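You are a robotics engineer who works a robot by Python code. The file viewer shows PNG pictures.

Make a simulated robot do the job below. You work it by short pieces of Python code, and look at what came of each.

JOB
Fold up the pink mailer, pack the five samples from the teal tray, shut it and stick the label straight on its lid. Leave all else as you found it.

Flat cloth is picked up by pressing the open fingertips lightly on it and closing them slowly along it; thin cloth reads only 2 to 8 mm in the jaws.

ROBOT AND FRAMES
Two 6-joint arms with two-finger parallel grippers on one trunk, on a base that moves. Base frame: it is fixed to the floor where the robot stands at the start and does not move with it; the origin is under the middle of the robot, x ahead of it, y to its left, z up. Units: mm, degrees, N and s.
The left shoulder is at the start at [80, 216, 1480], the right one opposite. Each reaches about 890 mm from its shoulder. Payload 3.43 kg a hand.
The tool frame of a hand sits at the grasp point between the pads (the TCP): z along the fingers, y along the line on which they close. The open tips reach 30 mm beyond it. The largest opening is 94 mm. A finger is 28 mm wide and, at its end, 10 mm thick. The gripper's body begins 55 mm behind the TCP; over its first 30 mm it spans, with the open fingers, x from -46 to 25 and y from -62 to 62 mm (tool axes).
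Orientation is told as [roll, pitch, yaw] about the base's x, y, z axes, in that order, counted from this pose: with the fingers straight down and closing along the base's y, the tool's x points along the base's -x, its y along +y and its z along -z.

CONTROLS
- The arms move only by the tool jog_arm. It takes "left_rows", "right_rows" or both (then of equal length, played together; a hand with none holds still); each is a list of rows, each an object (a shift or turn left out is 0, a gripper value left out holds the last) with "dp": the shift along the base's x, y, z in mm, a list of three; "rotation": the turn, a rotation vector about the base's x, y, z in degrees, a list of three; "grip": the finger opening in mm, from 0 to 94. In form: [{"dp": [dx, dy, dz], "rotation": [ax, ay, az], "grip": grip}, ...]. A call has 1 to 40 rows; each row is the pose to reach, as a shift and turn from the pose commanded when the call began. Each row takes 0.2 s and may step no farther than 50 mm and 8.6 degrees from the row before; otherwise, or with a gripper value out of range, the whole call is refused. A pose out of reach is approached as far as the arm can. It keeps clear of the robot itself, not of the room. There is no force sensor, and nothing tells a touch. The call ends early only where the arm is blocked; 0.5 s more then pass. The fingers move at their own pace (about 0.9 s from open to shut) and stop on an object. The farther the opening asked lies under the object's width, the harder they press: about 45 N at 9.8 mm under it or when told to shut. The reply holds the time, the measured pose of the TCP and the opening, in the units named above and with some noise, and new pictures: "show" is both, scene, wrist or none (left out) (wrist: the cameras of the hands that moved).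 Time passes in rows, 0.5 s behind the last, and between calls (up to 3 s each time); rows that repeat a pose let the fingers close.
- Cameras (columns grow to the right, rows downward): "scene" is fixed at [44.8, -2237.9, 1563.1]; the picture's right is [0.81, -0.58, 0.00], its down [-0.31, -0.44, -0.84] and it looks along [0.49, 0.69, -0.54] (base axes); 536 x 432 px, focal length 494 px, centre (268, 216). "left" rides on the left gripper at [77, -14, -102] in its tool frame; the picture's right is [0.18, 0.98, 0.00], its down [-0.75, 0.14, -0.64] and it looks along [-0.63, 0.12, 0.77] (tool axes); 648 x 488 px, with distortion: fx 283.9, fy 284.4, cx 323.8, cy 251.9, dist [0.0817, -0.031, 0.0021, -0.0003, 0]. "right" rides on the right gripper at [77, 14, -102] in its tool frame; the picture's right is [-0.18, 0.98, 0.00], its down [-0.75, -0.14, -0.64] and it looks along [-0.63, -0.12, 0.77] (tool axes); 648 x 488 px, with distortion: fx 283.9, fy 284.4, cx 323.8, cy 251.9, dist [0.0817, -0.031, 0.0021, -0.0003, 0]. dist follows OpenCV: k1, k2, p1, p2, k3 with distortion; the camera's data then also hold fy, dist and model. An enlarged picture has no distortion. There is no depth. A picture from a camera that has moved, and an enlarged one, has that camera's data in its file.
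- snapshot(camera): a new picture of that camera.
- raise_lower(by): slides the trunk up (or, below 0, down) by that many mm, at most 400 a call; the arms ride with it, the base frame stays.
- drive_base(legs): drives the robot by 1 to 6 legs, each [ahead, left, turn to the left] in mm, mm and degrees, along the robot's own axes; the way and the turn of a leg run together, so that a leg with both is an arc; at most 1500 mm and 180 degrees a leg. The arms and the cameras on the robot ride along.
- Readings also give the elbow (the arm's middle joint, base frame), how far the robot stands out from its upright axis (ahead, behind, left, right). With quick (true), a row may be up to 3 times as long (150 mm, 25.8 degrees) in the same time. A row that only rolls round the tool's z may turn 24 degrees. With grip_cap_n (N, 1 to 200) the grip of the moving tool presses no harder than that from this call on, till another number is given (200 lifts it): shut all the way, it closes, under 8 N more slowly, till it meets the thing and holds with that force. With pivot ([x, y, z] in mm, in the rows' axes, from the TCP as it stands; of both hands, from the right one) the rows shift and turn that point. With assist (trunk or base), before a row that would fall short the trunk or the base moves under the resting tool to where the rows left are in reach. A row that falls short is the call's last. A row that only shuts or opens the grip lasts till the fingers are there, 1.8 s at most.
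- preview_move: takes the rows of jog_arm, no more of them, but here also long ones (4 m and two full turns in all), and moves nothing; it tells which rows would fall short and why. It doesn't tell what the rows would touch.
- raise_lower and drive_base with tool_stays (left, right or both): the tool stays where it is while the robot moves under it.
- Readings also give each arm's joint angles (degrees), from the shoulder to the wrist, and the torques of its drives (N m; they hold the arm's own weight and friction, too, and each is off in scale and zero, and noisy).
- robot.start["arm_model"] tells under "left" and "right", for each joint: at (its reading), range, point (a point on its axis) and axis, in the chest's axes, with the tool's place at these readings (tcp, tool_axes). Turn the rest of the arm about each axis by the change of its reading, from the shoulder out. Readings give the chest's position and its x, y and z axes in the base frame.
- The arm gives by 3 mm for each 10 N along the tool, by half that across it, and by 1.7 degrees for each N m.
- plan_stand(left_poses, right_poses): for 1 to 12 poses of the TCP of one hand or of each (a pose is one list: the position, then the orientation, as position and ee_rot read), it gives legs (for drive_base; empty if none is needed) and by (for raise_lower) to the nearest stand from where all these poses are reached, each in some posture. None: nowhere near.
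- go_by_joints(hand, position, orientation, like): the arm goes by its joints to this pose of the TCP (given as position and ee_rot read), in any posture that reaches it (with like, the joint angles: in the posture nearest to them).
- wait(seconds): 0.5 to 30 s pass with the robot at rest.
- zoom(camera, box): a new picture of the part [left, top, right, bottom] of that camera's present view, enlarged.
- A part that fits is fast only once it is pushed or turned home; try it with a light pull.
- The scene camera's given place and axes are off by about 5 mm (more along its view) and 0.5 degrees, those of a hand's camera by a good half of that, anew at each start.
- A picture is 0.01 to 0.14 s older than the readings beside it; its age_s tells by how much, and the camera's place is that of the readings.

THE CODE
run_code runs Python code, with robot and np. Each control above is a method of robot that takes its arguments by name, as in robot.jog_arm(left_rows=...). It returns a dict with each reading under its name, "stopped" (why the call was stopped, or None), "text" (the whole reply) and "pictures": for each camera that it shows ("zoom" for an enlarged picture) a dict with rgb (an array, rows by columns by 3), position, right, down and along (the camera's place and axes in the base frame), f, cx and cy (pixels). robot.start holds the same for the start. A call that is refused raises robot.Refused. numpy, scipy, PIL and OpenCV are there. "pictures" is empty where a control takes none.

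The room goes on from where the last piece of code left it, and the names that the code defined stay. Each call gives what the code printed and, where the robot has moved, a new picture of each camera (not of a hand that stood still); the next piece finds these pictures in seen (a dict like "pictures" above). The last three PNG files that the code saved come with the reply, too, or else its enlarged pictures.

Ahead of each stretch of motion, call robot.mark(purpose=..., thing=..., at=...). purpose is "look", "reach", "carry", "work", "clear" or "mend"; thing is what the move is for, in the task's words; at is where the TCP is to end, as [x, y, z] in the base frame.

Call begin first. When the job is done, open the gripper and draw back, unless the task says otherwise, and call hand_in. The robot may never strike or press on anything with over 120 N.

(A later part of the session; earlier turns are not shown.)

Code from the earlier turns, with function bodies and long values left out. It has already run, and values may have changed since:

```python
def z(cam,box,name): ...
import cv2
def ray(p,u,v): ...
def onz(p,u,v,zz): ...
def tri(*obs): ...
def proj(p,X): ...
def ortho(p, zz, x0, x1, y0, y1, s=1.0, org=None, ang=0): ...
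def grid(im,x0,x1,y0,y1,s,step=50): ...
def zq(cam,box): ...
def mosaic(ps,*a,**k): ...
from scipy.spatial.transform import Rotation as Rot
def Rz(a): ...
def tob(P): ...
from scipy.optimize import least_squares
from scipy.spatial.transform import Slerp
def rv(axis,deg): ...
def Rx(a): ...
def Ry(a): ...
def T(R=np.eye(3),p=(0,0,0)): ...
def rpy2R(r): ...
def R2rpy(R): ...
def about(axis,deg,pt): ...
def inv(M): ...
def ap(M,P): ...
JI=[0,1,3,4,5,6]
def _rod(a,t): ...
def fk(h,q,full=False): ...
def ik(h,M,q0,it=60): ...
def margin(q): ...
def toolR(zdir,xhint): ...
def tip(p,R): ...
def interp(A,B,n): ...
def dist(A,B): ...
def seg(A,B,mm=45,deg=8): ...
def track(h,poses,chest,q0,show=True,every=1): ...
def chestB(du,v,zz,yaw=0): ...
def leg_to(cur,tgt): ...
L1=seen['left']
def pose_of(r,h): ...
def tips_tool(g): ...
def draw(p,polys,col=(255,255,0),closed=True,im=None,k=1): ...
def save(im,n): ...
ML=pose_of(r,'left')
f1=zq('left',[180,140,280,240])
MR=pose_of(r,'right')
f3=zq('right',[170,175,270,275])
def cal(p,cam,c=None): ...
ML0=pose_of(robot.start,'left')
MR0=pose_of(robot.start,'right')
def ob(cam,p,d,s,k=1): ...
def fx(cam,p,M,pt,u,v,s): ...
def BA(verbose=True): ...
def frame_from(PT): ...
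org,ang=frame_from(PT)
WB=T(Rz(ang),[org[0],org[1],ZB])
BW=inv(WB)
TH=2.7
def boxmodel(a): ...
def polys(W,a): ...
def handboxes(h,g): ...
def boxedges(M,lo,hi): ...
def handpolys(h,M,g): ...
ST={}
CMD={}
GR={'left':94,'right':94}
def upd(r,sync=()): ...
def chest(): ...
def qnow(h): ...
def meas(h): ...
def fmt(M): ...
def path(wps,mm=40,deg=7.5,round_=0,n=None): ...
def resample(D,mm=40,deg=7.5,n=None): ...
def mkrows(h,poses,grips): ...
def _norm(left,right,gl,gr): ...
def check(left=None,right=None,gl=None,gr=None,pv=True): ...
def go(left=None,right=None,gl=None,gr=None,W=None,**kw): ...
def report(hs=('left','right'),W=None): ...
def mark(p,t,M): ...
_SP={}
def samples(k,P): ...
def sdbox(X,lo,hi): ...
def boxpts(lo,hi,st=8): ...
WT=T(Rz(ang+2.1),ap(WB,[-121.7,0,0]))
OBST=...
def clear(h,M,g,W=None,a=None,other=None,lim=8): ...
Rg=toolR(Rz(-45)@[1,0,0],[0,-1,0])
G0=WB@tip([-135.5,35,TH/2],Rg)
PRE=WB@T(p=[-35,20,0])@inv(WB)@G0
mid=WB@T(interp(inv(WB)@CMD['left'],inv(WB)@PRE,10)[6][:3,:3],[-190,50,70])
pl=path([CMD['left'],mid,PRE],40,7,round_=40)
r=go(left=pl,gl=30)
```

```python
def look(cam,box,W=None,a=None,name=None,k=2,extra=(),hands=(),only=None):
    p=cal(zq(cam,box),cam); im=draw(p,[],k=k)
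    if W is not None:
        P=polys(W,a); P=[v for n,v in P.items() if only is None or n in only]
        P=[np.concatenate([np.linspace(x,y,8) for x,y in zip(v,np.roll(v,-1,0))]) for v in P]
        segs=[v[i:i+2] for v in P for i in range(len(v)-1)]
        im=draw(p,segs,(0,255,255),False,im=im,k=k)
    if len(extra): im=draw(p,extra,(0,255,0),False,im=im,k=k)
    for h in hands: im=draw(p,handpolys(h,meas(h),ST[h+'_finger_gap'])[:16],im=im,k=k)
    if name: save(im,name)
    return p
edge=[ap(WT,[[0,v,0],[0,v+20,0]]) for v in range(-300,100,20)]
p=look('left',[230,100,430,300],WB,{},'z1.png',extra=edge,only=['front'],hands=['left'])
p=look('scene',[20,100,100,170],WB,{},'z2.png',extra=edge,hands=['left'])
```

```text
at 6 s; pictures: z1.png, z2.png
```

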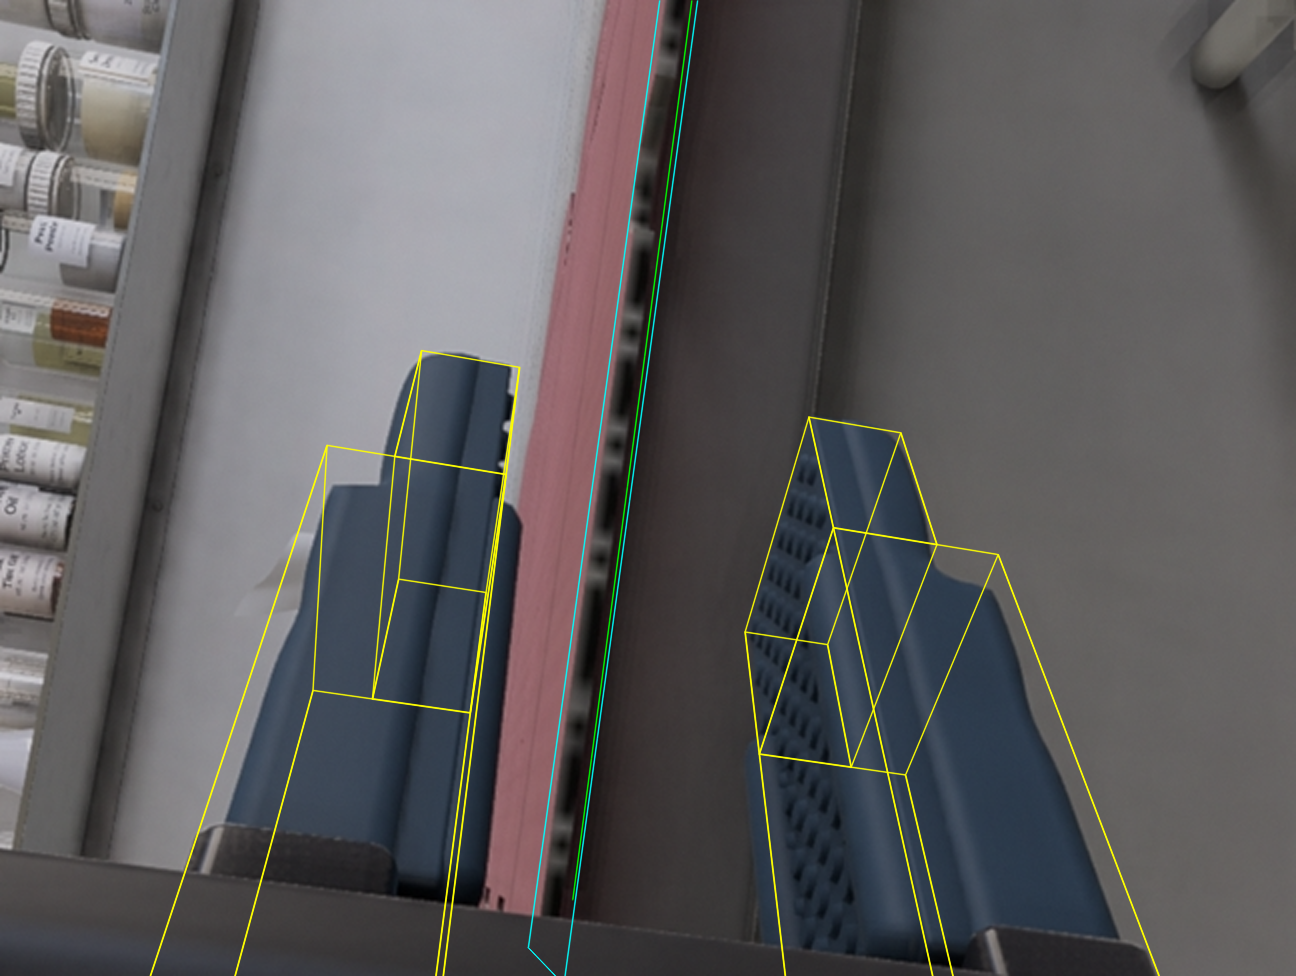

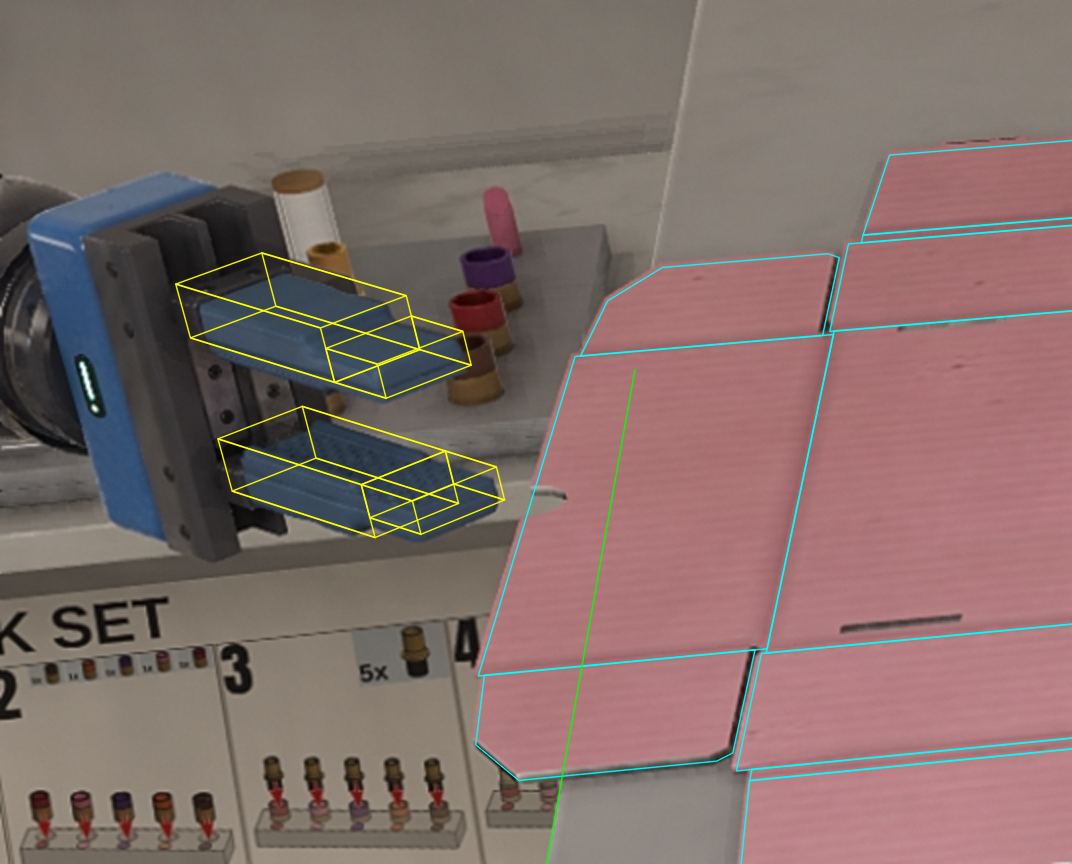

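```python
for i in range(4):
    q=robot.snapshot(camera='left'); print(q['pictures']['left']['position'],q.get('left_position'),q.get('time_s'))
print(q['text'])
def foldF(a): return about([0,1,0],a,[-71.5,0,TH/2])
G0b=BW@G0
def pull(s): return T(Rz(2.1*s),[-80*s,0,0])
sm=lambda t:(lambda x:x*x*(3-2*x))(np.clip(t,0,1))
angs=[2,5,9,13,17,21,25,29,33,37,41,45,50,55,60,66,72,79,86,93,100,107,113,118,122,125]
fold=[WB@pull(sm((a-10)/80))@T(p=[0,0,1.0*sm(a/20)])@foldF(a)@G0b for a in angs]
pin=path([CMD['left'],G0],20)
check(left=pin+fold)
for a,M in list(zip(angs,fold))[::3]: print(a,{k:v for k,v in clear('left',M,2.7,WB@pull(sm((a-10)/80)),{'front':a},lim=12).items() if 'front' not in k})
```

```text
[ 234.9 -425.9  914.9] None None
[ 234.9 -425.9  914.9] None None
[ 234.9 -425.9  914.9] None None
[ 234.9 -425.9  914.9] None None
taken
left 29 rows; margin 6 maxstep [ 2.  4.  6.  8.  7. 11.] err 0.0 end [  -5.   15.   73.   51. -109.  118.]
every row is in reach
2 {'tip-1/bench': 5.1, 'tip+1/bench': 2.6}
13 {'tip+1/bench': 4.9}
25 {}
37 {}
50 {}
66 {}
86 {}
107 {}
122 {}
at 6 s; pictures: scene
```

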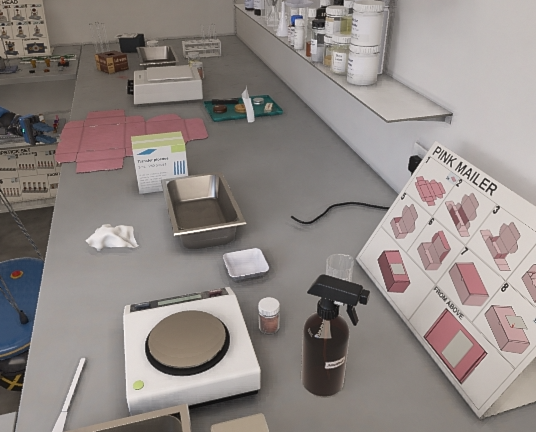

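```python
r=go(left=pin+[G0],gl=[24,16,14,0])
p=look('left',[230,100,430,300],WB,{},'z1.png',extra=edge,only=['front'],hands=['left'],k=1)
p=look('scene',[30,100,130,180],WB,{},'z2.png',extra=edge,hands=['left'])
```

```text
left tip [-138.5   33.8    4.1] z [ 0.71 -0.71 -0.  ] | meas-cmd [-3.1 -1.2  2.8] [0.  0.  0.1] gap 2.3 q [-11.1, -15.7, 0.0, 69.0, 128.7, -49.9, -51.3] tau [2.38, 1.58, 0.21, 4.5, 0.13, -0.28, -0.27]
t 7.9 chest [-3.2, -423.5, 1479.6]
at 8 s; pictures: scene, left, z1.png, z2.png
```

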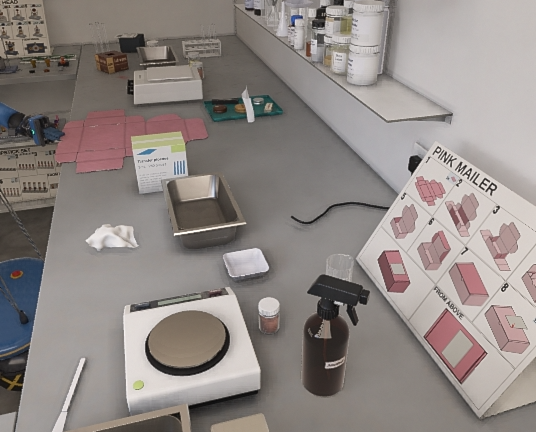

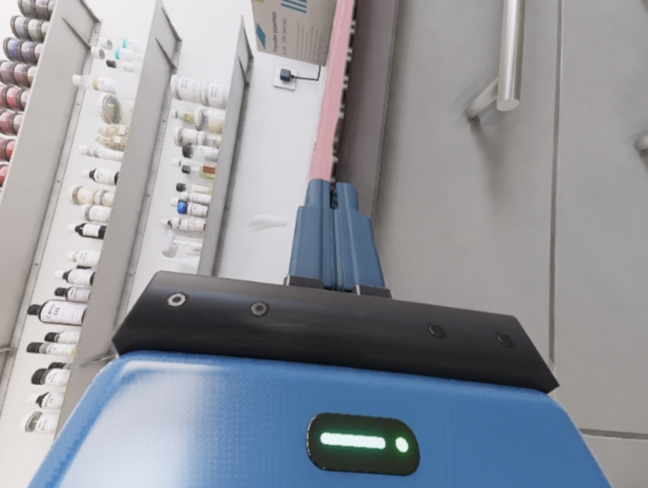

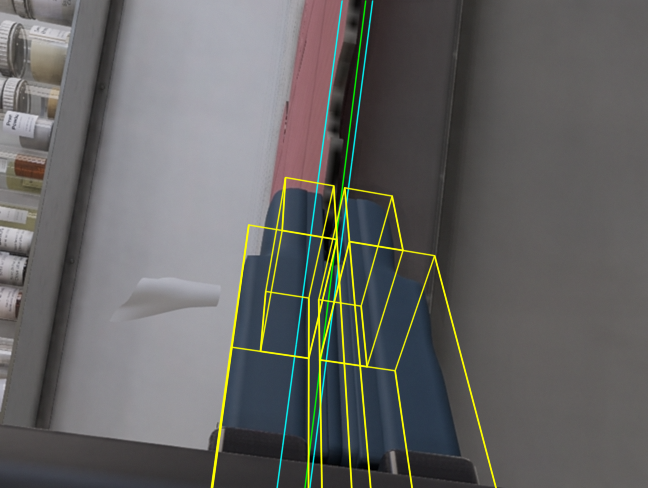

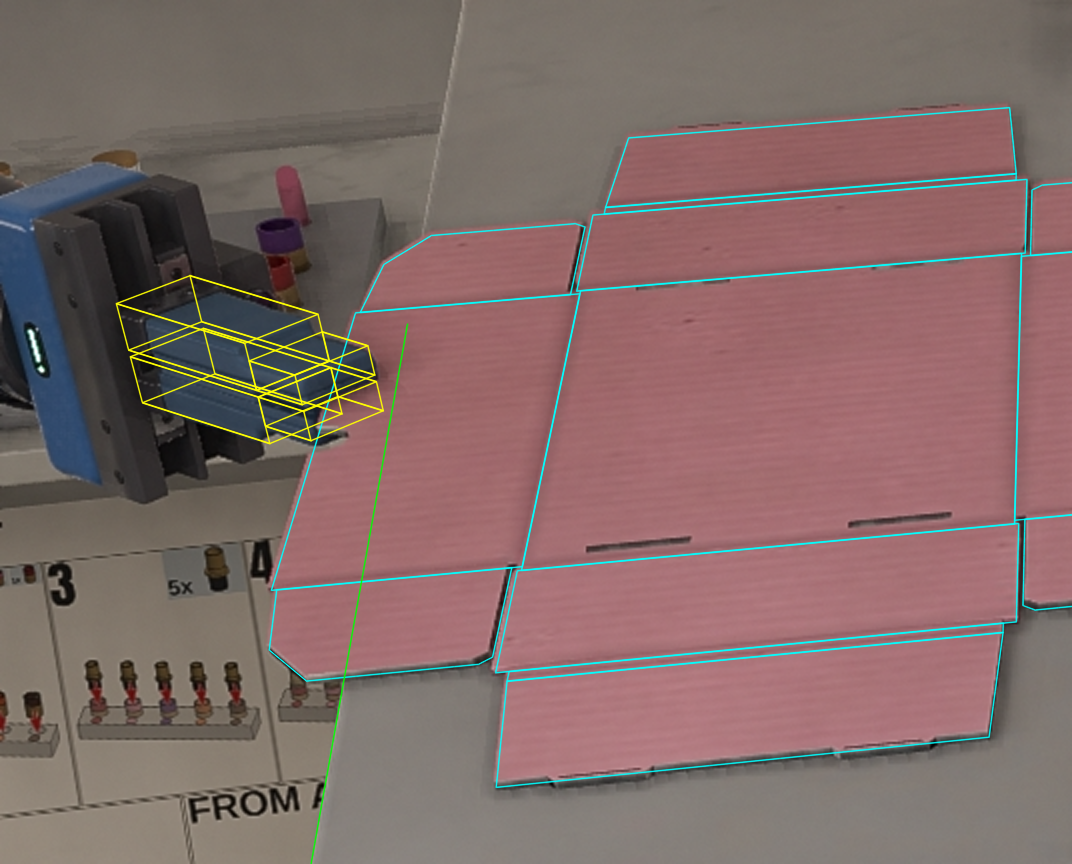

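```python
def camT(p): return T(Rot.from_matrix(np.stack([p['right'],p['down'],p['along']],1)).as_matrix(),p['position'])
print('start L',inv(ML0)@camT(robot.start['pictures']['left']))
print('start R',inv(MR0)@camT(robot.start['pictures']['right']))
print('drive L',(inv(ML)@camT(L1))[:3,3],(inv(ML)@camT(f1))[:3,3], 'R',(inv(MR)@camT(f3))[:3,3])
q=robot.snapshot(camera='left')['pictures']['left']
print('now',(inv(meas('left'))@camT(q))[:3,3],(inv(CMD['left'])@camT(q))[:3,3],q['position'],seen['left']['position'])
print((BW@chest()@fk('left',qnow('left')))[:3,3],(BW@meas('left'))[:3,3],(BW@CMD['left'])[:3,3])
```

```text
start L [[   0.19   -0.75   -0.63   75.48]
 [   0.98    0.14    0.12  -13.06]
 [   0.     -0.64    0.77 -100.92]
 [   0.      0.      0.      1.  ]]
start R [[ -0.18  -0.75  -0.63  77.6 ]
 [  0.98  -0.14  -0.12  13.9 ]
 [  0.    -0.64   0.77 -99.8 ]
 [  0.     0.     0.     1.  ]]
drive L [  77.71  -14.16 -102.28] [  77.71  -14.16 -102.28] R [  77.73   14.73 -103.13]
now [  75.8   -15.1  -102.28] [  78.92  -17.85 -103.52] [ 259.1 -458.2  917.2] [ 259.1 -458.2  917.2]
[-158.7    56.07    3.36] [-159.78   55.      4.1 ] [-156.71   56.21    1.35]
at 8 s; pictures: none, as the robot has not moved
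```

```python
ZB=898.6; WB[2,3]=ZB; WT[2,3]=ZB; BW=inv(WB)
CMD['left']=CMD['left'].copy(); CMD['left'][:3,3]+=WB[:3,:3]@[-2.4,-0.7,2.3]
Gb=BW@CMD['left']; dz=Gb[2,3]-TH/2; print(dz); Gb[2,3]=TH/2
fold=[WB@pull(sm((a-10)/80))@T(p=[0,0,dz*(1-sm(a/40))+0.7*sm(a/40)])@foldF(a)@Gb for a in angs]
mark('work','pink mailer front wall',fold[-1])
r=go(left=fold)
W1=WB@pull(1)
p=look('scene',[20,80,180,190],W1,{'front':125},'z2.png',extra=edge,hands=['left'])
```

```text
1.6999999999999544
left tip [-112.5   33.2   57.8] z [-0.38 -0.72 -0.57] | meas-cmd [2.2 0.2 1.2] [-0.3  0.2 -0.1] gap 2.2 q [-5.5, 15.6, 0.0, 72.1, 51.6, -108.9, 117.7] tau [2.1, 7.09, -0.17, 4.14, -0.27, -0.3, -0.2]
t 13.6 chest [-2.2, -425.6, 1479.2]
at 14 s; pictures: scene, left, z2.png
```

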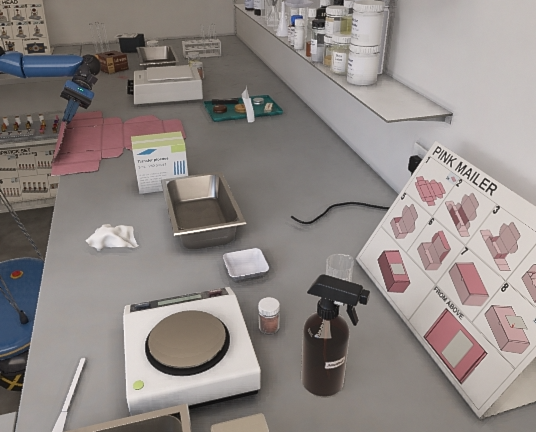

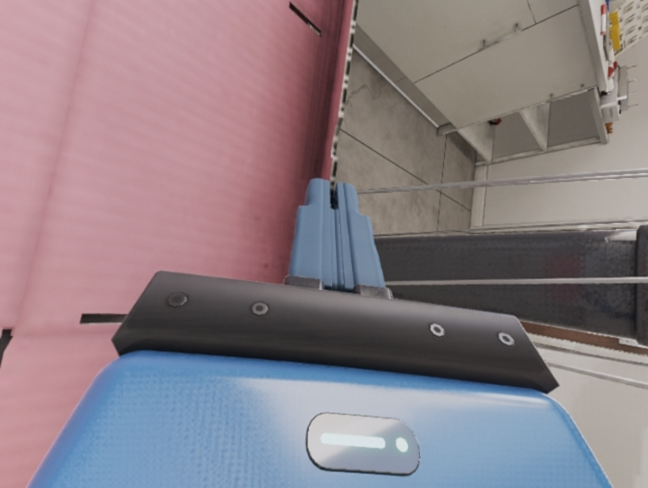

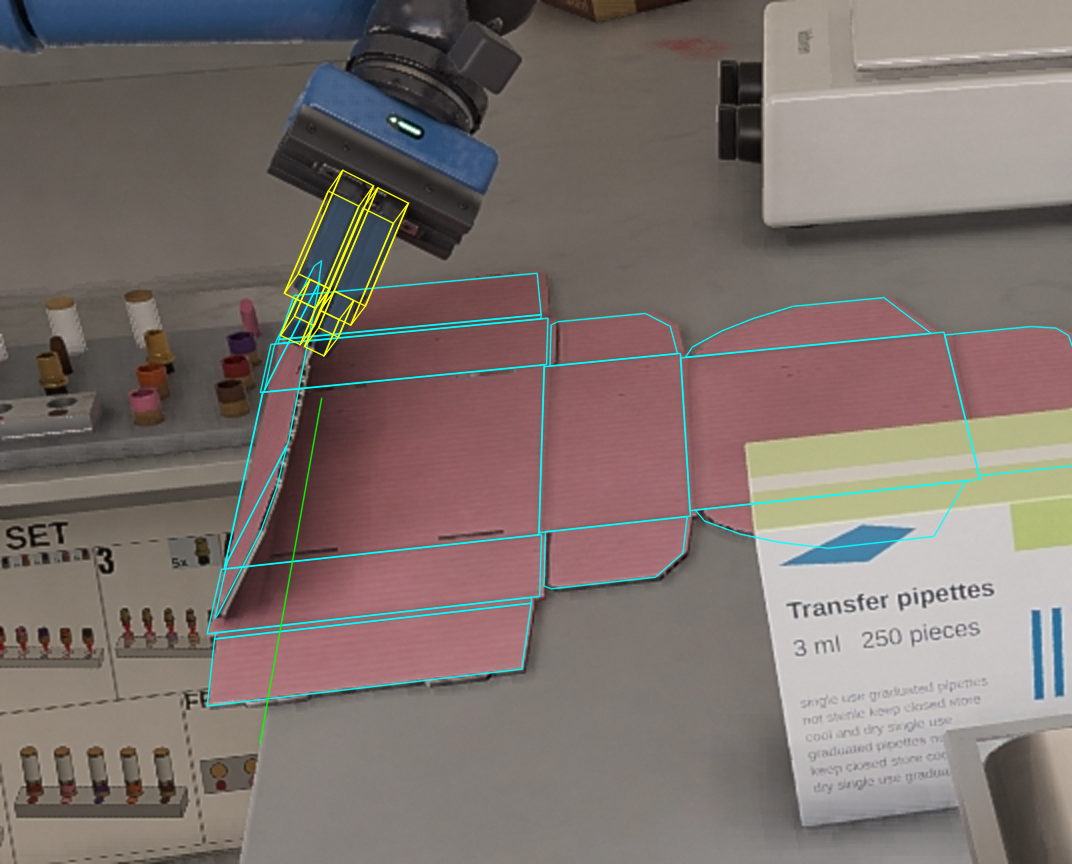

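```python
Gd=tip([-120,33,TH/2],Rg)   # deeper hold on the wall, flat-blank coords
back=[W1@T(p=[0,0,0.7])@foldF(a)@interp(Gb,Gd,100)[max(0,int(s*100)-1)] for a,s in ((121,0),(115,0),(108,0.1),(101,0.4),(95,0.75),(90,1))]
mark('work','pink mailer front wall',back[-1])
r=go(left=back,gl=50,W=W1)
p=look('scene',[20,80,140,190],W1,{'front':90},'z2.png',extra=edge,hands=['left'])
p=look('left',[100,0,550,340],W1,{'front':90},'z1.png',extra=edge)
```

```text
left tip [-70.7  32.5  51.3] z [-0.   -0.71 -0.71] | meas-cmd [ 1.  -0.5  0.7] [-0.   0.  -0.3] gap 49.9 q [-8.1, -6.3, 0.0, 102.8, 44.6, -89.6, 99.6] tau [2.53, 5.18, 0.33, 7.18, 0.29, 0.51, -0.26]
t 15.3 chest [-3.9, -424.8, 1479.7]
at 15 s; pictures: scene, left, z2.png, z1.png
```

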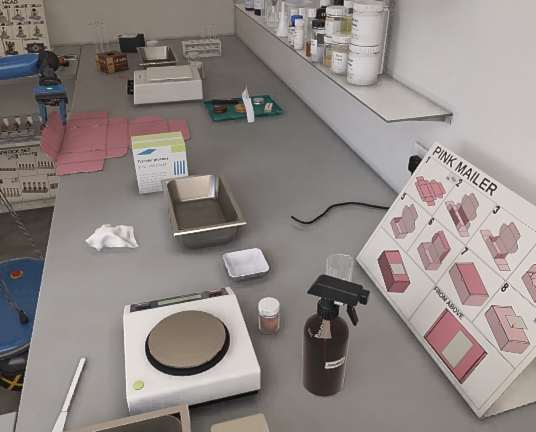

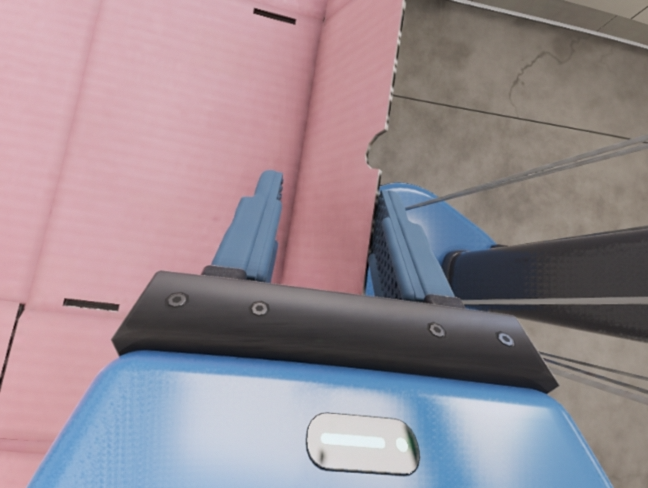

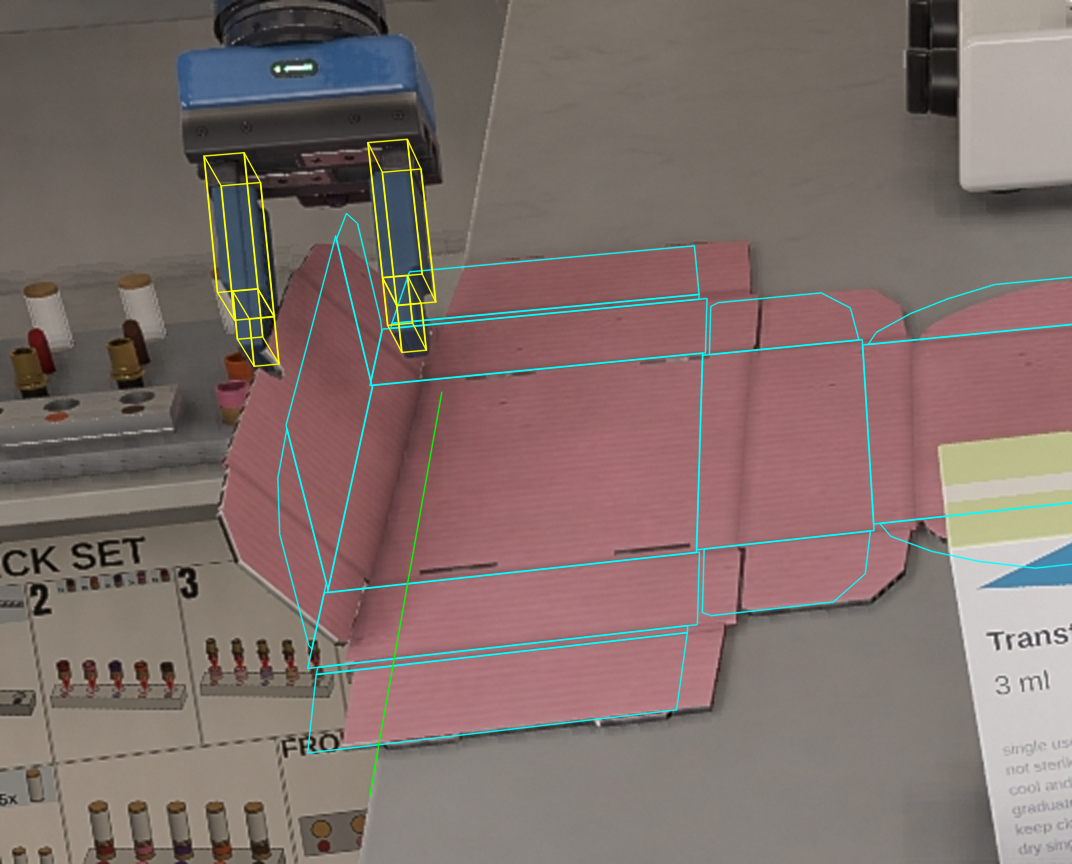

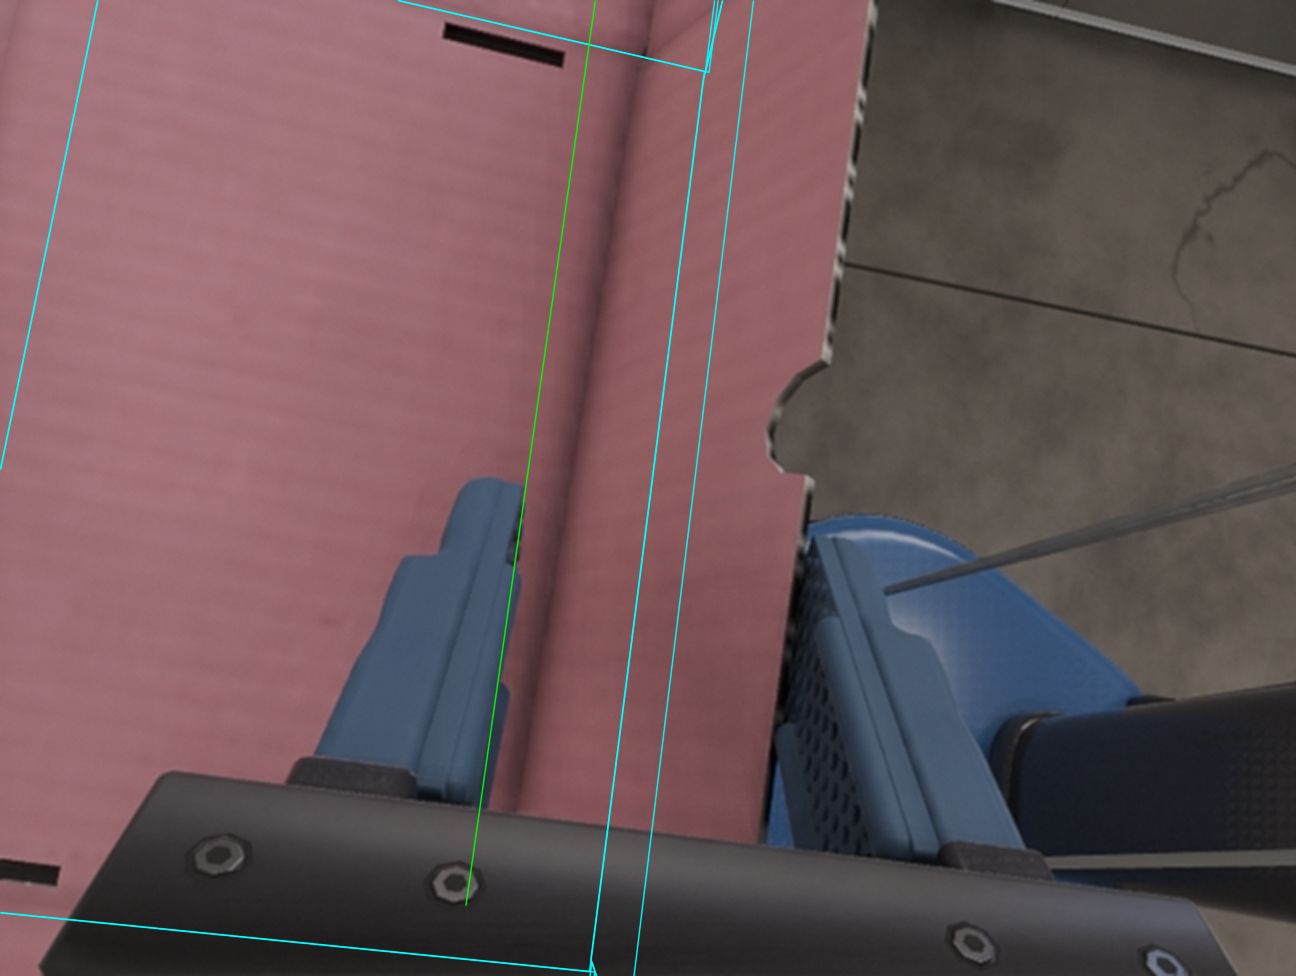

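```python
def fit(obs,W,a,free=(),full=False,pose=True):
    """obs: (picture,u,v,panel,(x,y[,zz])) with pixel coords in that picture; fits planar pose and named angles"""
    def mk(x):
        D=T(Rz(x[2]),[x[0],x[1],0])
        if full: D=D@T(Rx(x[3])@Ry(x[4]),[0,0,x[5]])
        b=dict(a); b.update(zip(free,x[6:])); return W@D,b
    def f(x):
        W2,b=mk(x); m=boxmodel(b); e=[]
        for p,u,v,k,c in obs:
            X=ap(W2@m[k][0],[c[0],c[1],c[2] if len(c)>2 else TH]); d=np.linalg.norm(X-p['position'])
            e.append((proj(p,X)[0]-[u,v])*d/p['f'])
        return np.r_[np.concatenate(e),x[:6]*(1e-3 if pose else 1e3)]
    s=least_squares(f,np.r_[np.zeros(6),[a.get(k,0) for k in free]]); W2,b=mk(s.x)
    print('shift',s.x[:6],{k:round(b[k],1) for k in free},'res mm',np.round(np.linalg.norm(s.fun[:-6].reshape(-1,2),axis=1),1))
    return W2,b
def O(p,k,*rows): return [(p,u/k,v/k,n,c) for u,v,n,c in rows]
pL=cal(zq('left',[100,0,550,340]),'left'); pS=cal(zq('scene',[20,80,140,190]),'scene')
obs=O(pL,2,(444,30,'floor',(-23,-106.3)),(564,60,'floor',(-52.5,-106.3)),(58,876,'floor',(-52.5,106.3)),(826,357,'front',(-142.5,-10)),(768,432,'front',(-132.5,0)))+\
    O(pS,2,(421,572,'floor',(-52.5,-106.3)),(497,565,'floor',(-23,-106.3)),(615,552,'floor',(23,-106.3)),(690,545,'floor',(52.5,-106.3)),(748,242,'iL',(66,259.3)),(712,706,'iR',(66,-259.3)),(224,510,'eFR',(-138,-153)),(241,560,'eFR',(-125,-177)))
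W2,A2=fit(obs,W1,{'front':55},('front',))
print(inv(WT)@W2)
```

```text
shift [29.63 -4.93 -4.86  0.    0.    0.  ] {'front': np.float64(49.2)} res mm [ 6.9  6.1 66.8  9.8  8.2  4.9  4.8  4.8  5.  28.6  7.5  3.5  2.6]
[[ 1.    0.08  0.   71.31]
 [-0.08  1.    0.   -6.46]
 [ 0.    0.    1.    0.  ]
 [ 0.    0.    0.    1.  ]]
at 15 s; pictures: 092_zoom.png, 093_zoom.png
```

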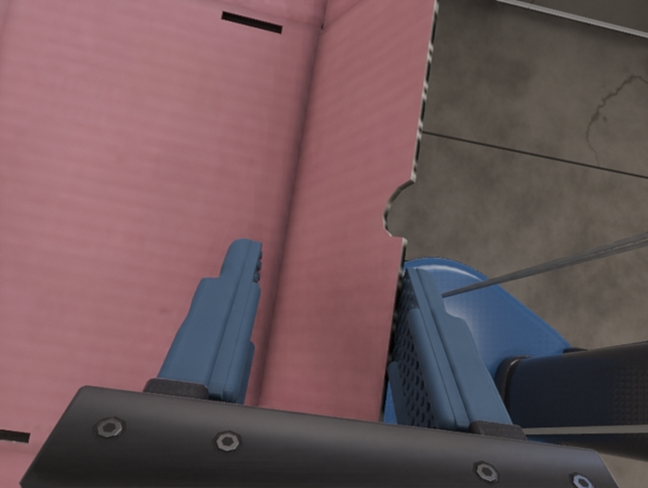

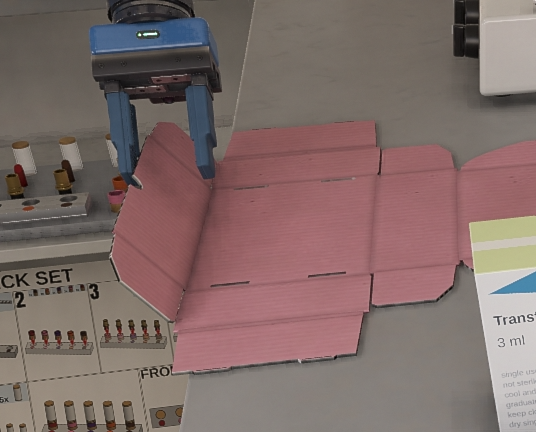

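```python
obs[2]=(pL,29,438,'floor',(23,106.3))
W2,A2=fit(obs,W1,{'front':55},('front',))
print(inv(WT)@W2)
im=draw(pS,polys(W2,A2).values(),(0,255,255),k=2); save(im,'z1.png')
```

```text
shift [18.81 -1.11 -1.34  0.    0.    0.  ] {'front': np.float64(54.0)} res mm [0.2 0.2 1.4 0.9 1.3 0.3 0.1 0.6 0.5 1.2 0.6 0.8 0.6]
[[ 1.    0.02  0.   60.48]
 [-0.02  1.    0.   -2.64]
 [ 0.    0.    1.    0.  ]
 [ 0.    0.    0.    1.  ]]
at 15 s; pictures: z1.png
```

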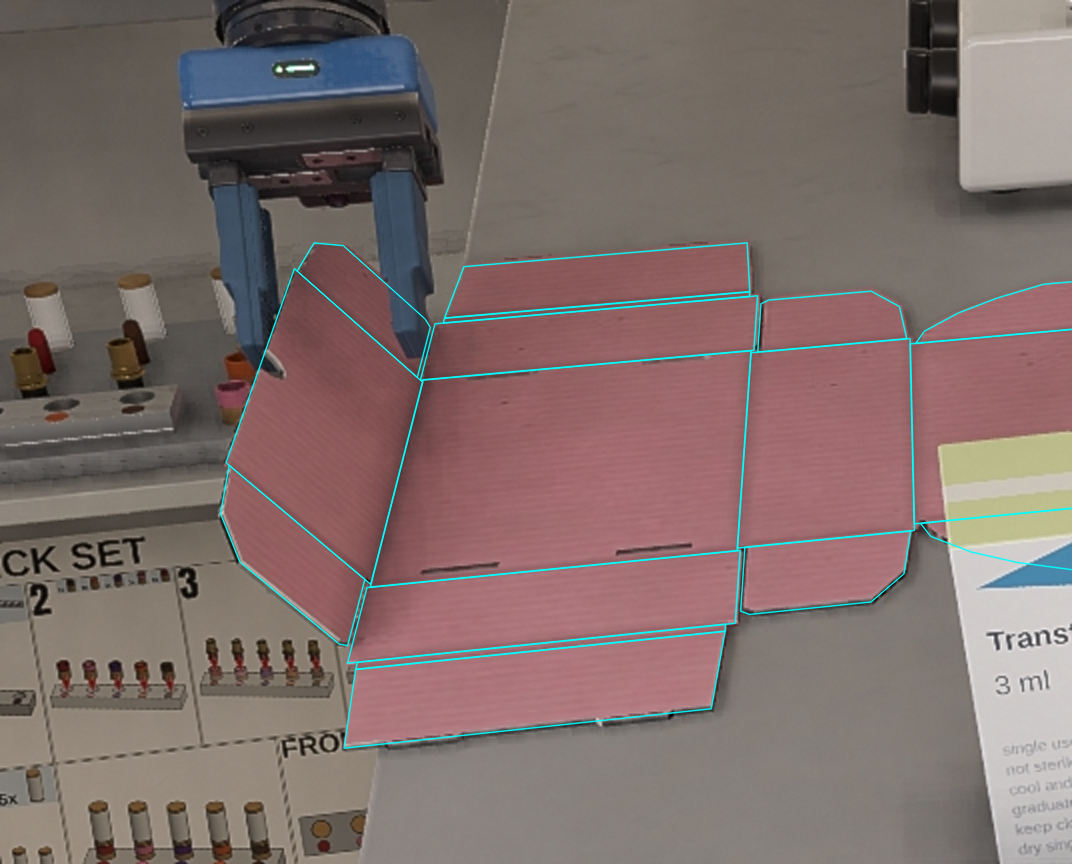

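```python
def tilt(h,deg,x=(-1,0,0)):
    s=1 if h=='right' else -1
    return toolR([0,s*np.sin(np.radians(deg)),-np.cos(np.radians(deg))],x)
Rp=tilt('right',25)
PINR=W2@tip([38,-68,3.9],Rp)
pr=path([CMD['right'],W2@tip([30,-130,70],Rp),W2@tip([38,-70,16],Rp)],45,7,round_=40)+path([W2@tip([38,-70,16],Rp),PINR],7)
check(right=pr,gr=0)
for M in pr[-6:]: print(clear('right',M,0,W2,A2,other=(CMD['left'],70)))
Lb=inv(W2)@CMD['left']; RL=Lb[:3,:3]; print(fmt(Lb))
def pushF(a,g=40):
    # left outer finger's lowest inner corner follows the wall
    ar=np.radians(a)
    if a<=90: c=np.array([-71.5-71*np.cos(ar)-1.4,0,TH/2+71*np.sin(ar)-16])
    else: c=np.array([-71.5-55*np.cos(ar)-1.4*np.sin(ar),0,TH/2+55*np.sin(ar)-1.4*np.cos(ar)])
    return W2@tip(c+[g/2,33,9.9],RL)
for a in (54,90,120,150,170): print(a,np.round(ap(inv(W2)@pushF(a),[0,0,30])),clear('left',pushF(a),40,W2,{'front':a},other=(PINR,0)))
```

```text
right 17 rows; margin -4 maxstep [6. 4. 7. 3. 7. 7.] err 0.0 end [ -2.  12.  81.  25. -91.   6.]
right hand would fall short: row 4, 5, 6, 7, 8, 9, 10, 11, 12 (row 4: joint 5 at its end (1 is at the shoulder); short by 12.0 mm and 1.0 degrees; another posture of the arm reaches the last pose; with assist the robot looks for a place from which the rows are in reach)
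{}
{}
{}
{}
{'tip-1/floor': 3.0, 'tip+1/floor': 7.3, 'tip-1/bench': 5.7}
{'tip-1/floor': -1.2, 'tip+1/floor': 1.2, 'tip-1/bench': -0.3, 'tip+1/bench': 3.9}
p[-91.6  53.2  71.8] z[ 0.02 -0.71 -0.71] x[ 0.02 -0.71  0.71]
54 [-95.  33.  53.] {'tip+1/front': -0.1, 'fin+1/front': 0.7}
90 [-53.  33.  66.] {'tip+1/front': -0.1, 'fin+1/front': 0.7}
120 [-25.  33.  60.] {'tip+1/front': 1.1}
150 [-5. 33. 40.] {'tip+1/front': 1.4}
170 [ 2. 33. 22.] {'tip+1/front': 1.5}
at 15 s; pictures: scene
```

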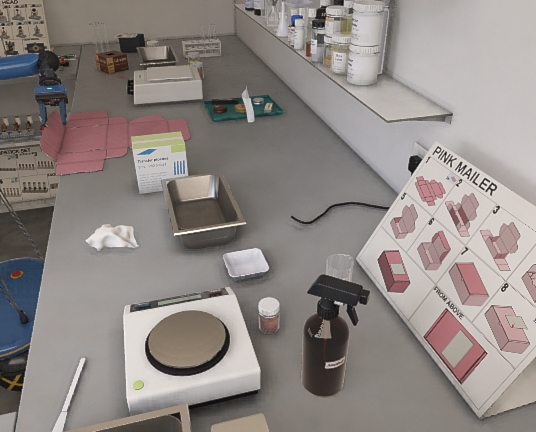

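```python
def jdense(h,A,B_,qa=None,qb=None,n=60):
    C=chest(); qa,_=ik(h,inv(C)@A,qnow(h) if qa is None else qa)
    qb=track(h,seg(A,B_,30,6),C,qa,False)[-1][0] if qb is None else ik(h,inv(C)@B_,qb)[0]
    return [A]+[C@fk(h,qa+(qb-qa)*t) for t in np.arange(1,n)/n]+[B_]
pr=path([CMD['right'],W2@tip([-20,-330,85],tilt('right',0)),W2@tip([30,-130,65],tilt('right',18)),W2@tip([38,-70,16],Rp)],46,7,round_=60)+path([W2@tip([38,-70,16],Rp),PINR],7)
check(right=pr,gr=0)
for M in pr[:-2]:
    c=clear('right',M,40,W2,A2,other=(CMD['left'],70),lim=20)
    if c: print(c)
```

```text
right 17 rows; margin 1 maxstep [7. 5. 8. 4. 7. 7.] err 0.0 end [ -2.  12.  81.  25. -91.   6.]
every row is in reach
{'tip-1/floor': 0.8, 'fin-1/floor': 18.1, 'tip-1/back': 18.3, 'tip-1/oR': 13.8, 'fin-1/oR': 18.1, 'tip-1/bench': 3.3}
at 15 s; pictures: scene
```

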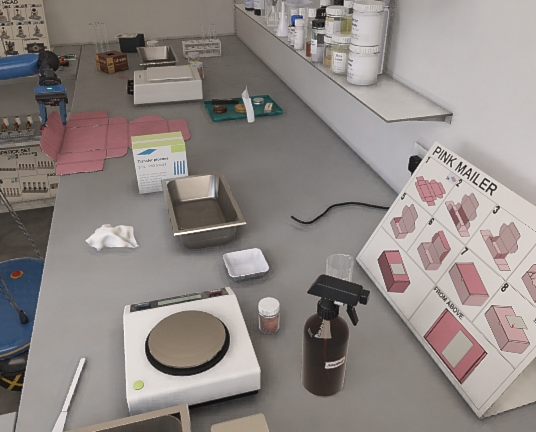

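```python
mark('reach','pink mailer floor',PINR)
r=go(right=pr,gr=0,gl=[50]*(len(pr)-3)+[70],W=W2)
p=look('scene',[20,80,140,190],W2,A2,'z2.png',hands=['right'])
p=look('left',[100,0,550,340],W2,A2,'z1.png')
```

```text
left tip [-90.3  31.3  50.8] z [ 0.01 -0.71 -0.71] | meas-cmd [ 0.9 -0.7  0.2] [-0.   0.  -0.3] gap 70.0 q [-8.1, -6.3, 0.0, 102.6, 44.6, -89.5, 99.5] tau [2.19, 5.19, 0.13, 7.85, 0.56, 0.22, -0.28]
right tip [ 36.7 -73.4   7.4] z [ 0.    0.43 -0.9 ] | meas-cmd [-1.3 -5.5  3.4] [ 0.3 -0.  -0. ] gap 0.0 q [-1.8, 12.1, 0.0, 81.9, 25.1, -92.0, 5.2] tau [0.51, 8.34, -0.92, 5.46, 0.32, 0.64, 0.09]
t 19.4 chest [-4.3, -424.8, 1479.8]
at 19 s; pictures: scene, right, left, z2.png, z1.png
```

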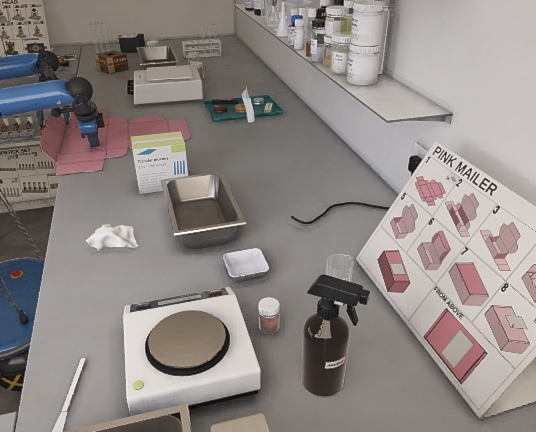

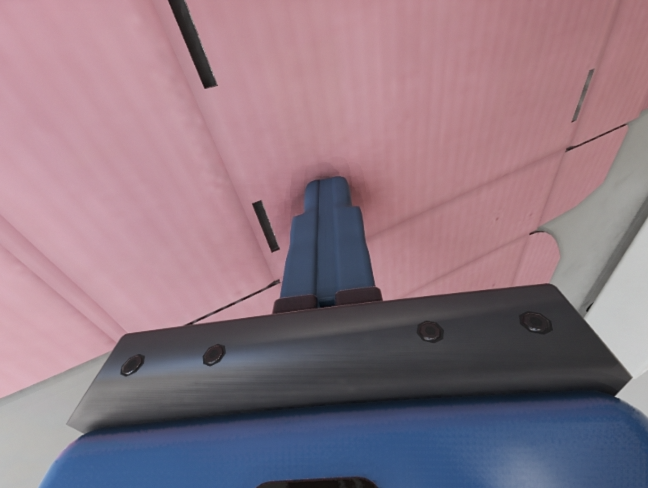

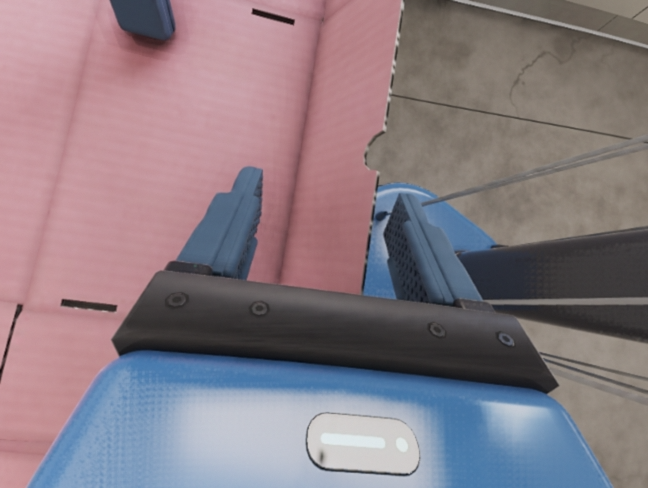

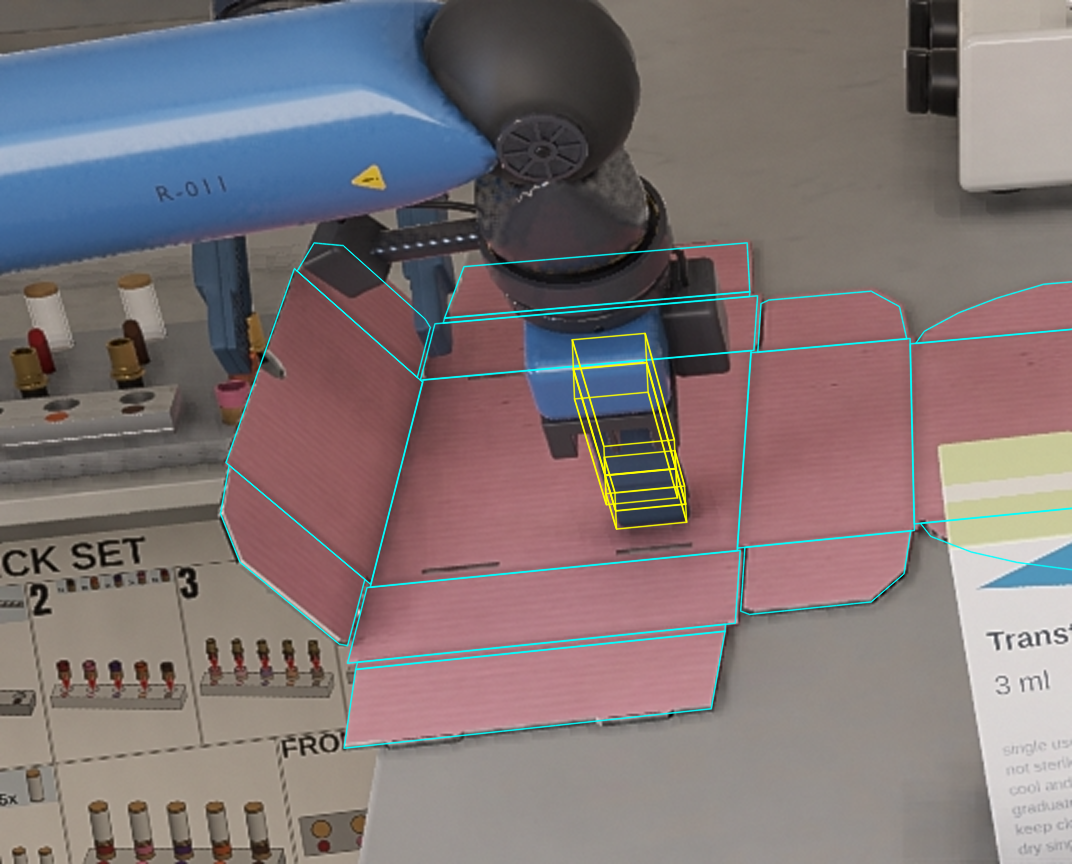

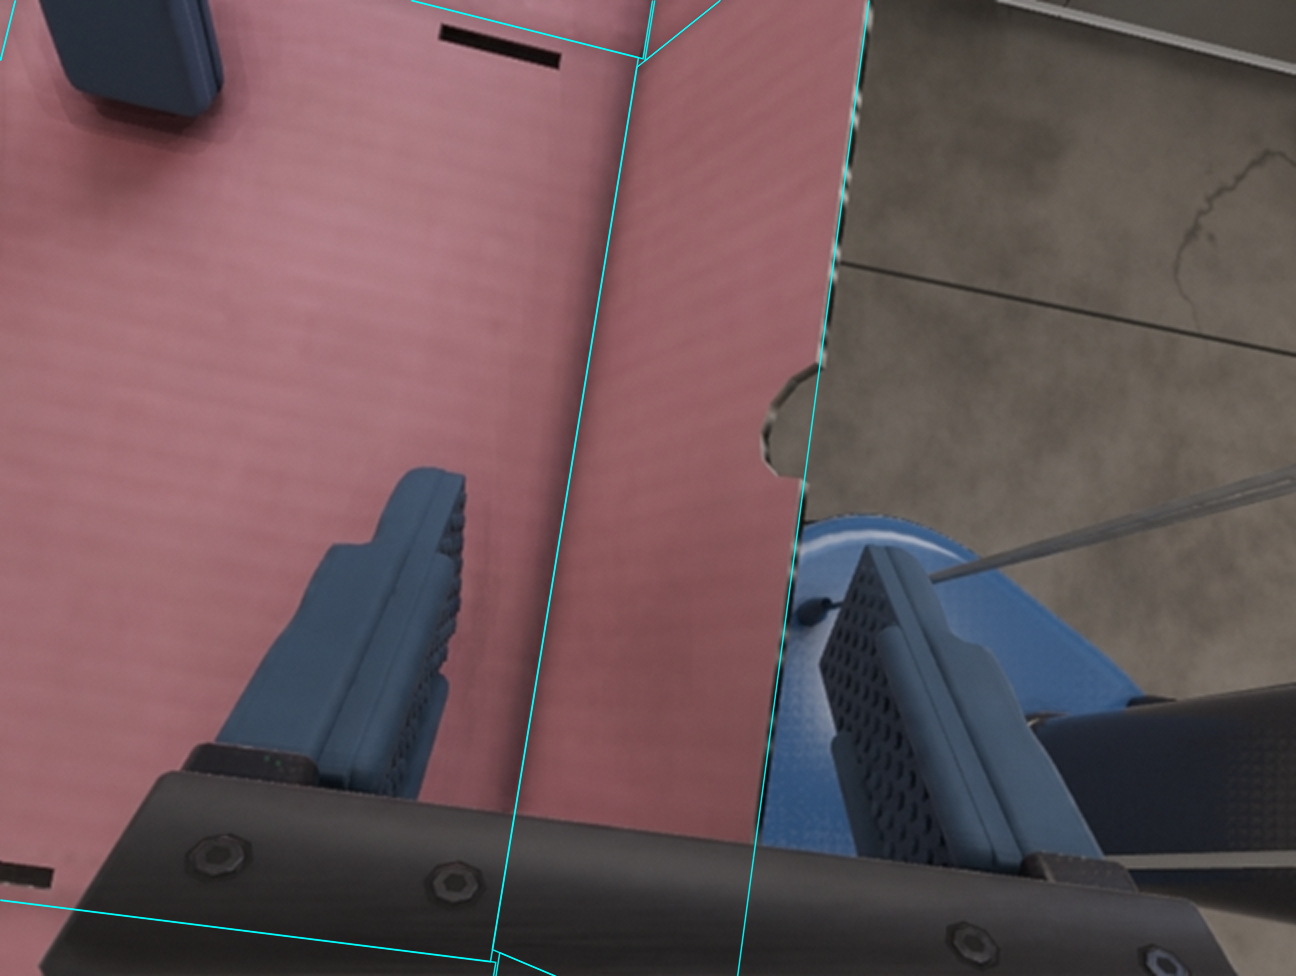

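```python
mark('work','pink mailer front wall',pushF(170))
r=go(left=[pushF(a) for a in (56,62,72,84,97,110,123,135,145,152)],gl=40,W=W2)
p=look('scene',[20,80,140,190],W2,{'front':152},'z2.png',hands=['left'])
```

```text
left tip [-6.3 32.8 44.6] z [-0.   -0.71 -0.7 ] | meas-cmd [-2.2  0.1  6.1] [-0.6  1.  -0.6] gap 40.8 q [-6.2, 8.0, 0.0, 84.9, 45.5, -89.3, 96.3] tau [3.86, 8.07, 0.26, 3.12, -1.7, 2.02, -0.63]
t 21.9 chest [-6.3, -424.3, 1480.6]
at 22 s; pictures: scene, left, z2.png
```

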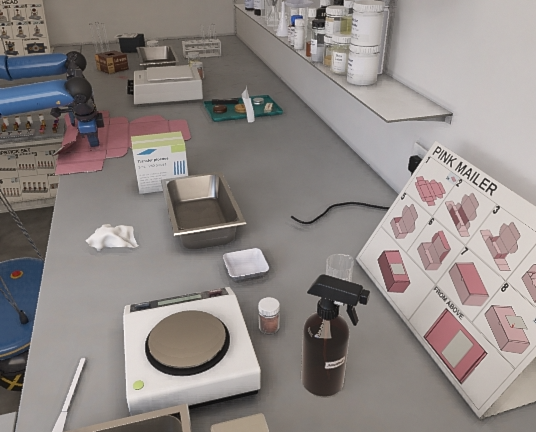

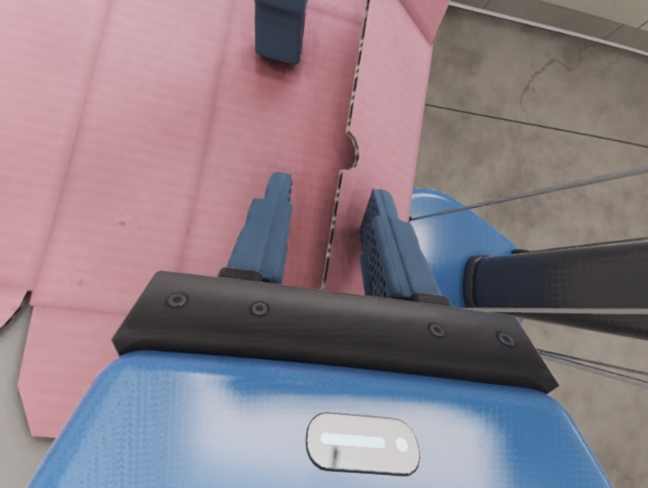

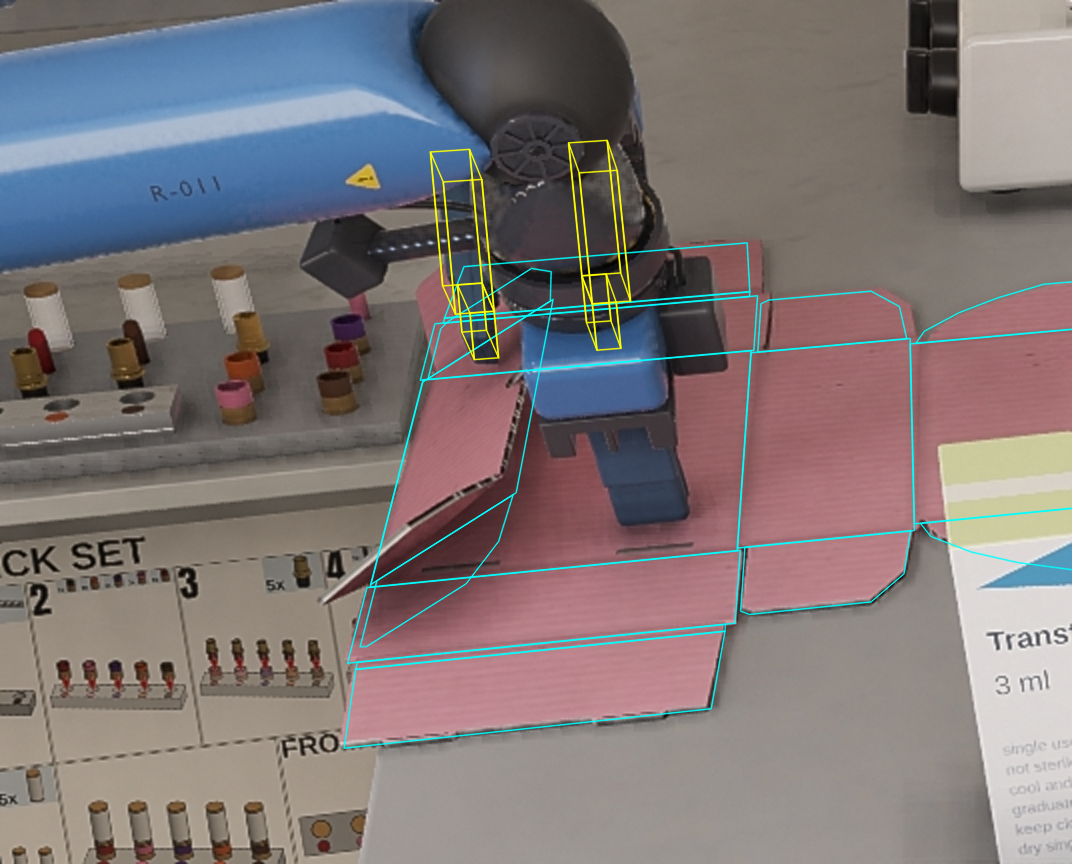

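```python
pS=look('scene',[45,115,115,175],name='z2.png')
pL=look('left',[200,0,520,300],name='z1.png')
```

```text
at 23 s; pictures: z2.png, z1.png
```

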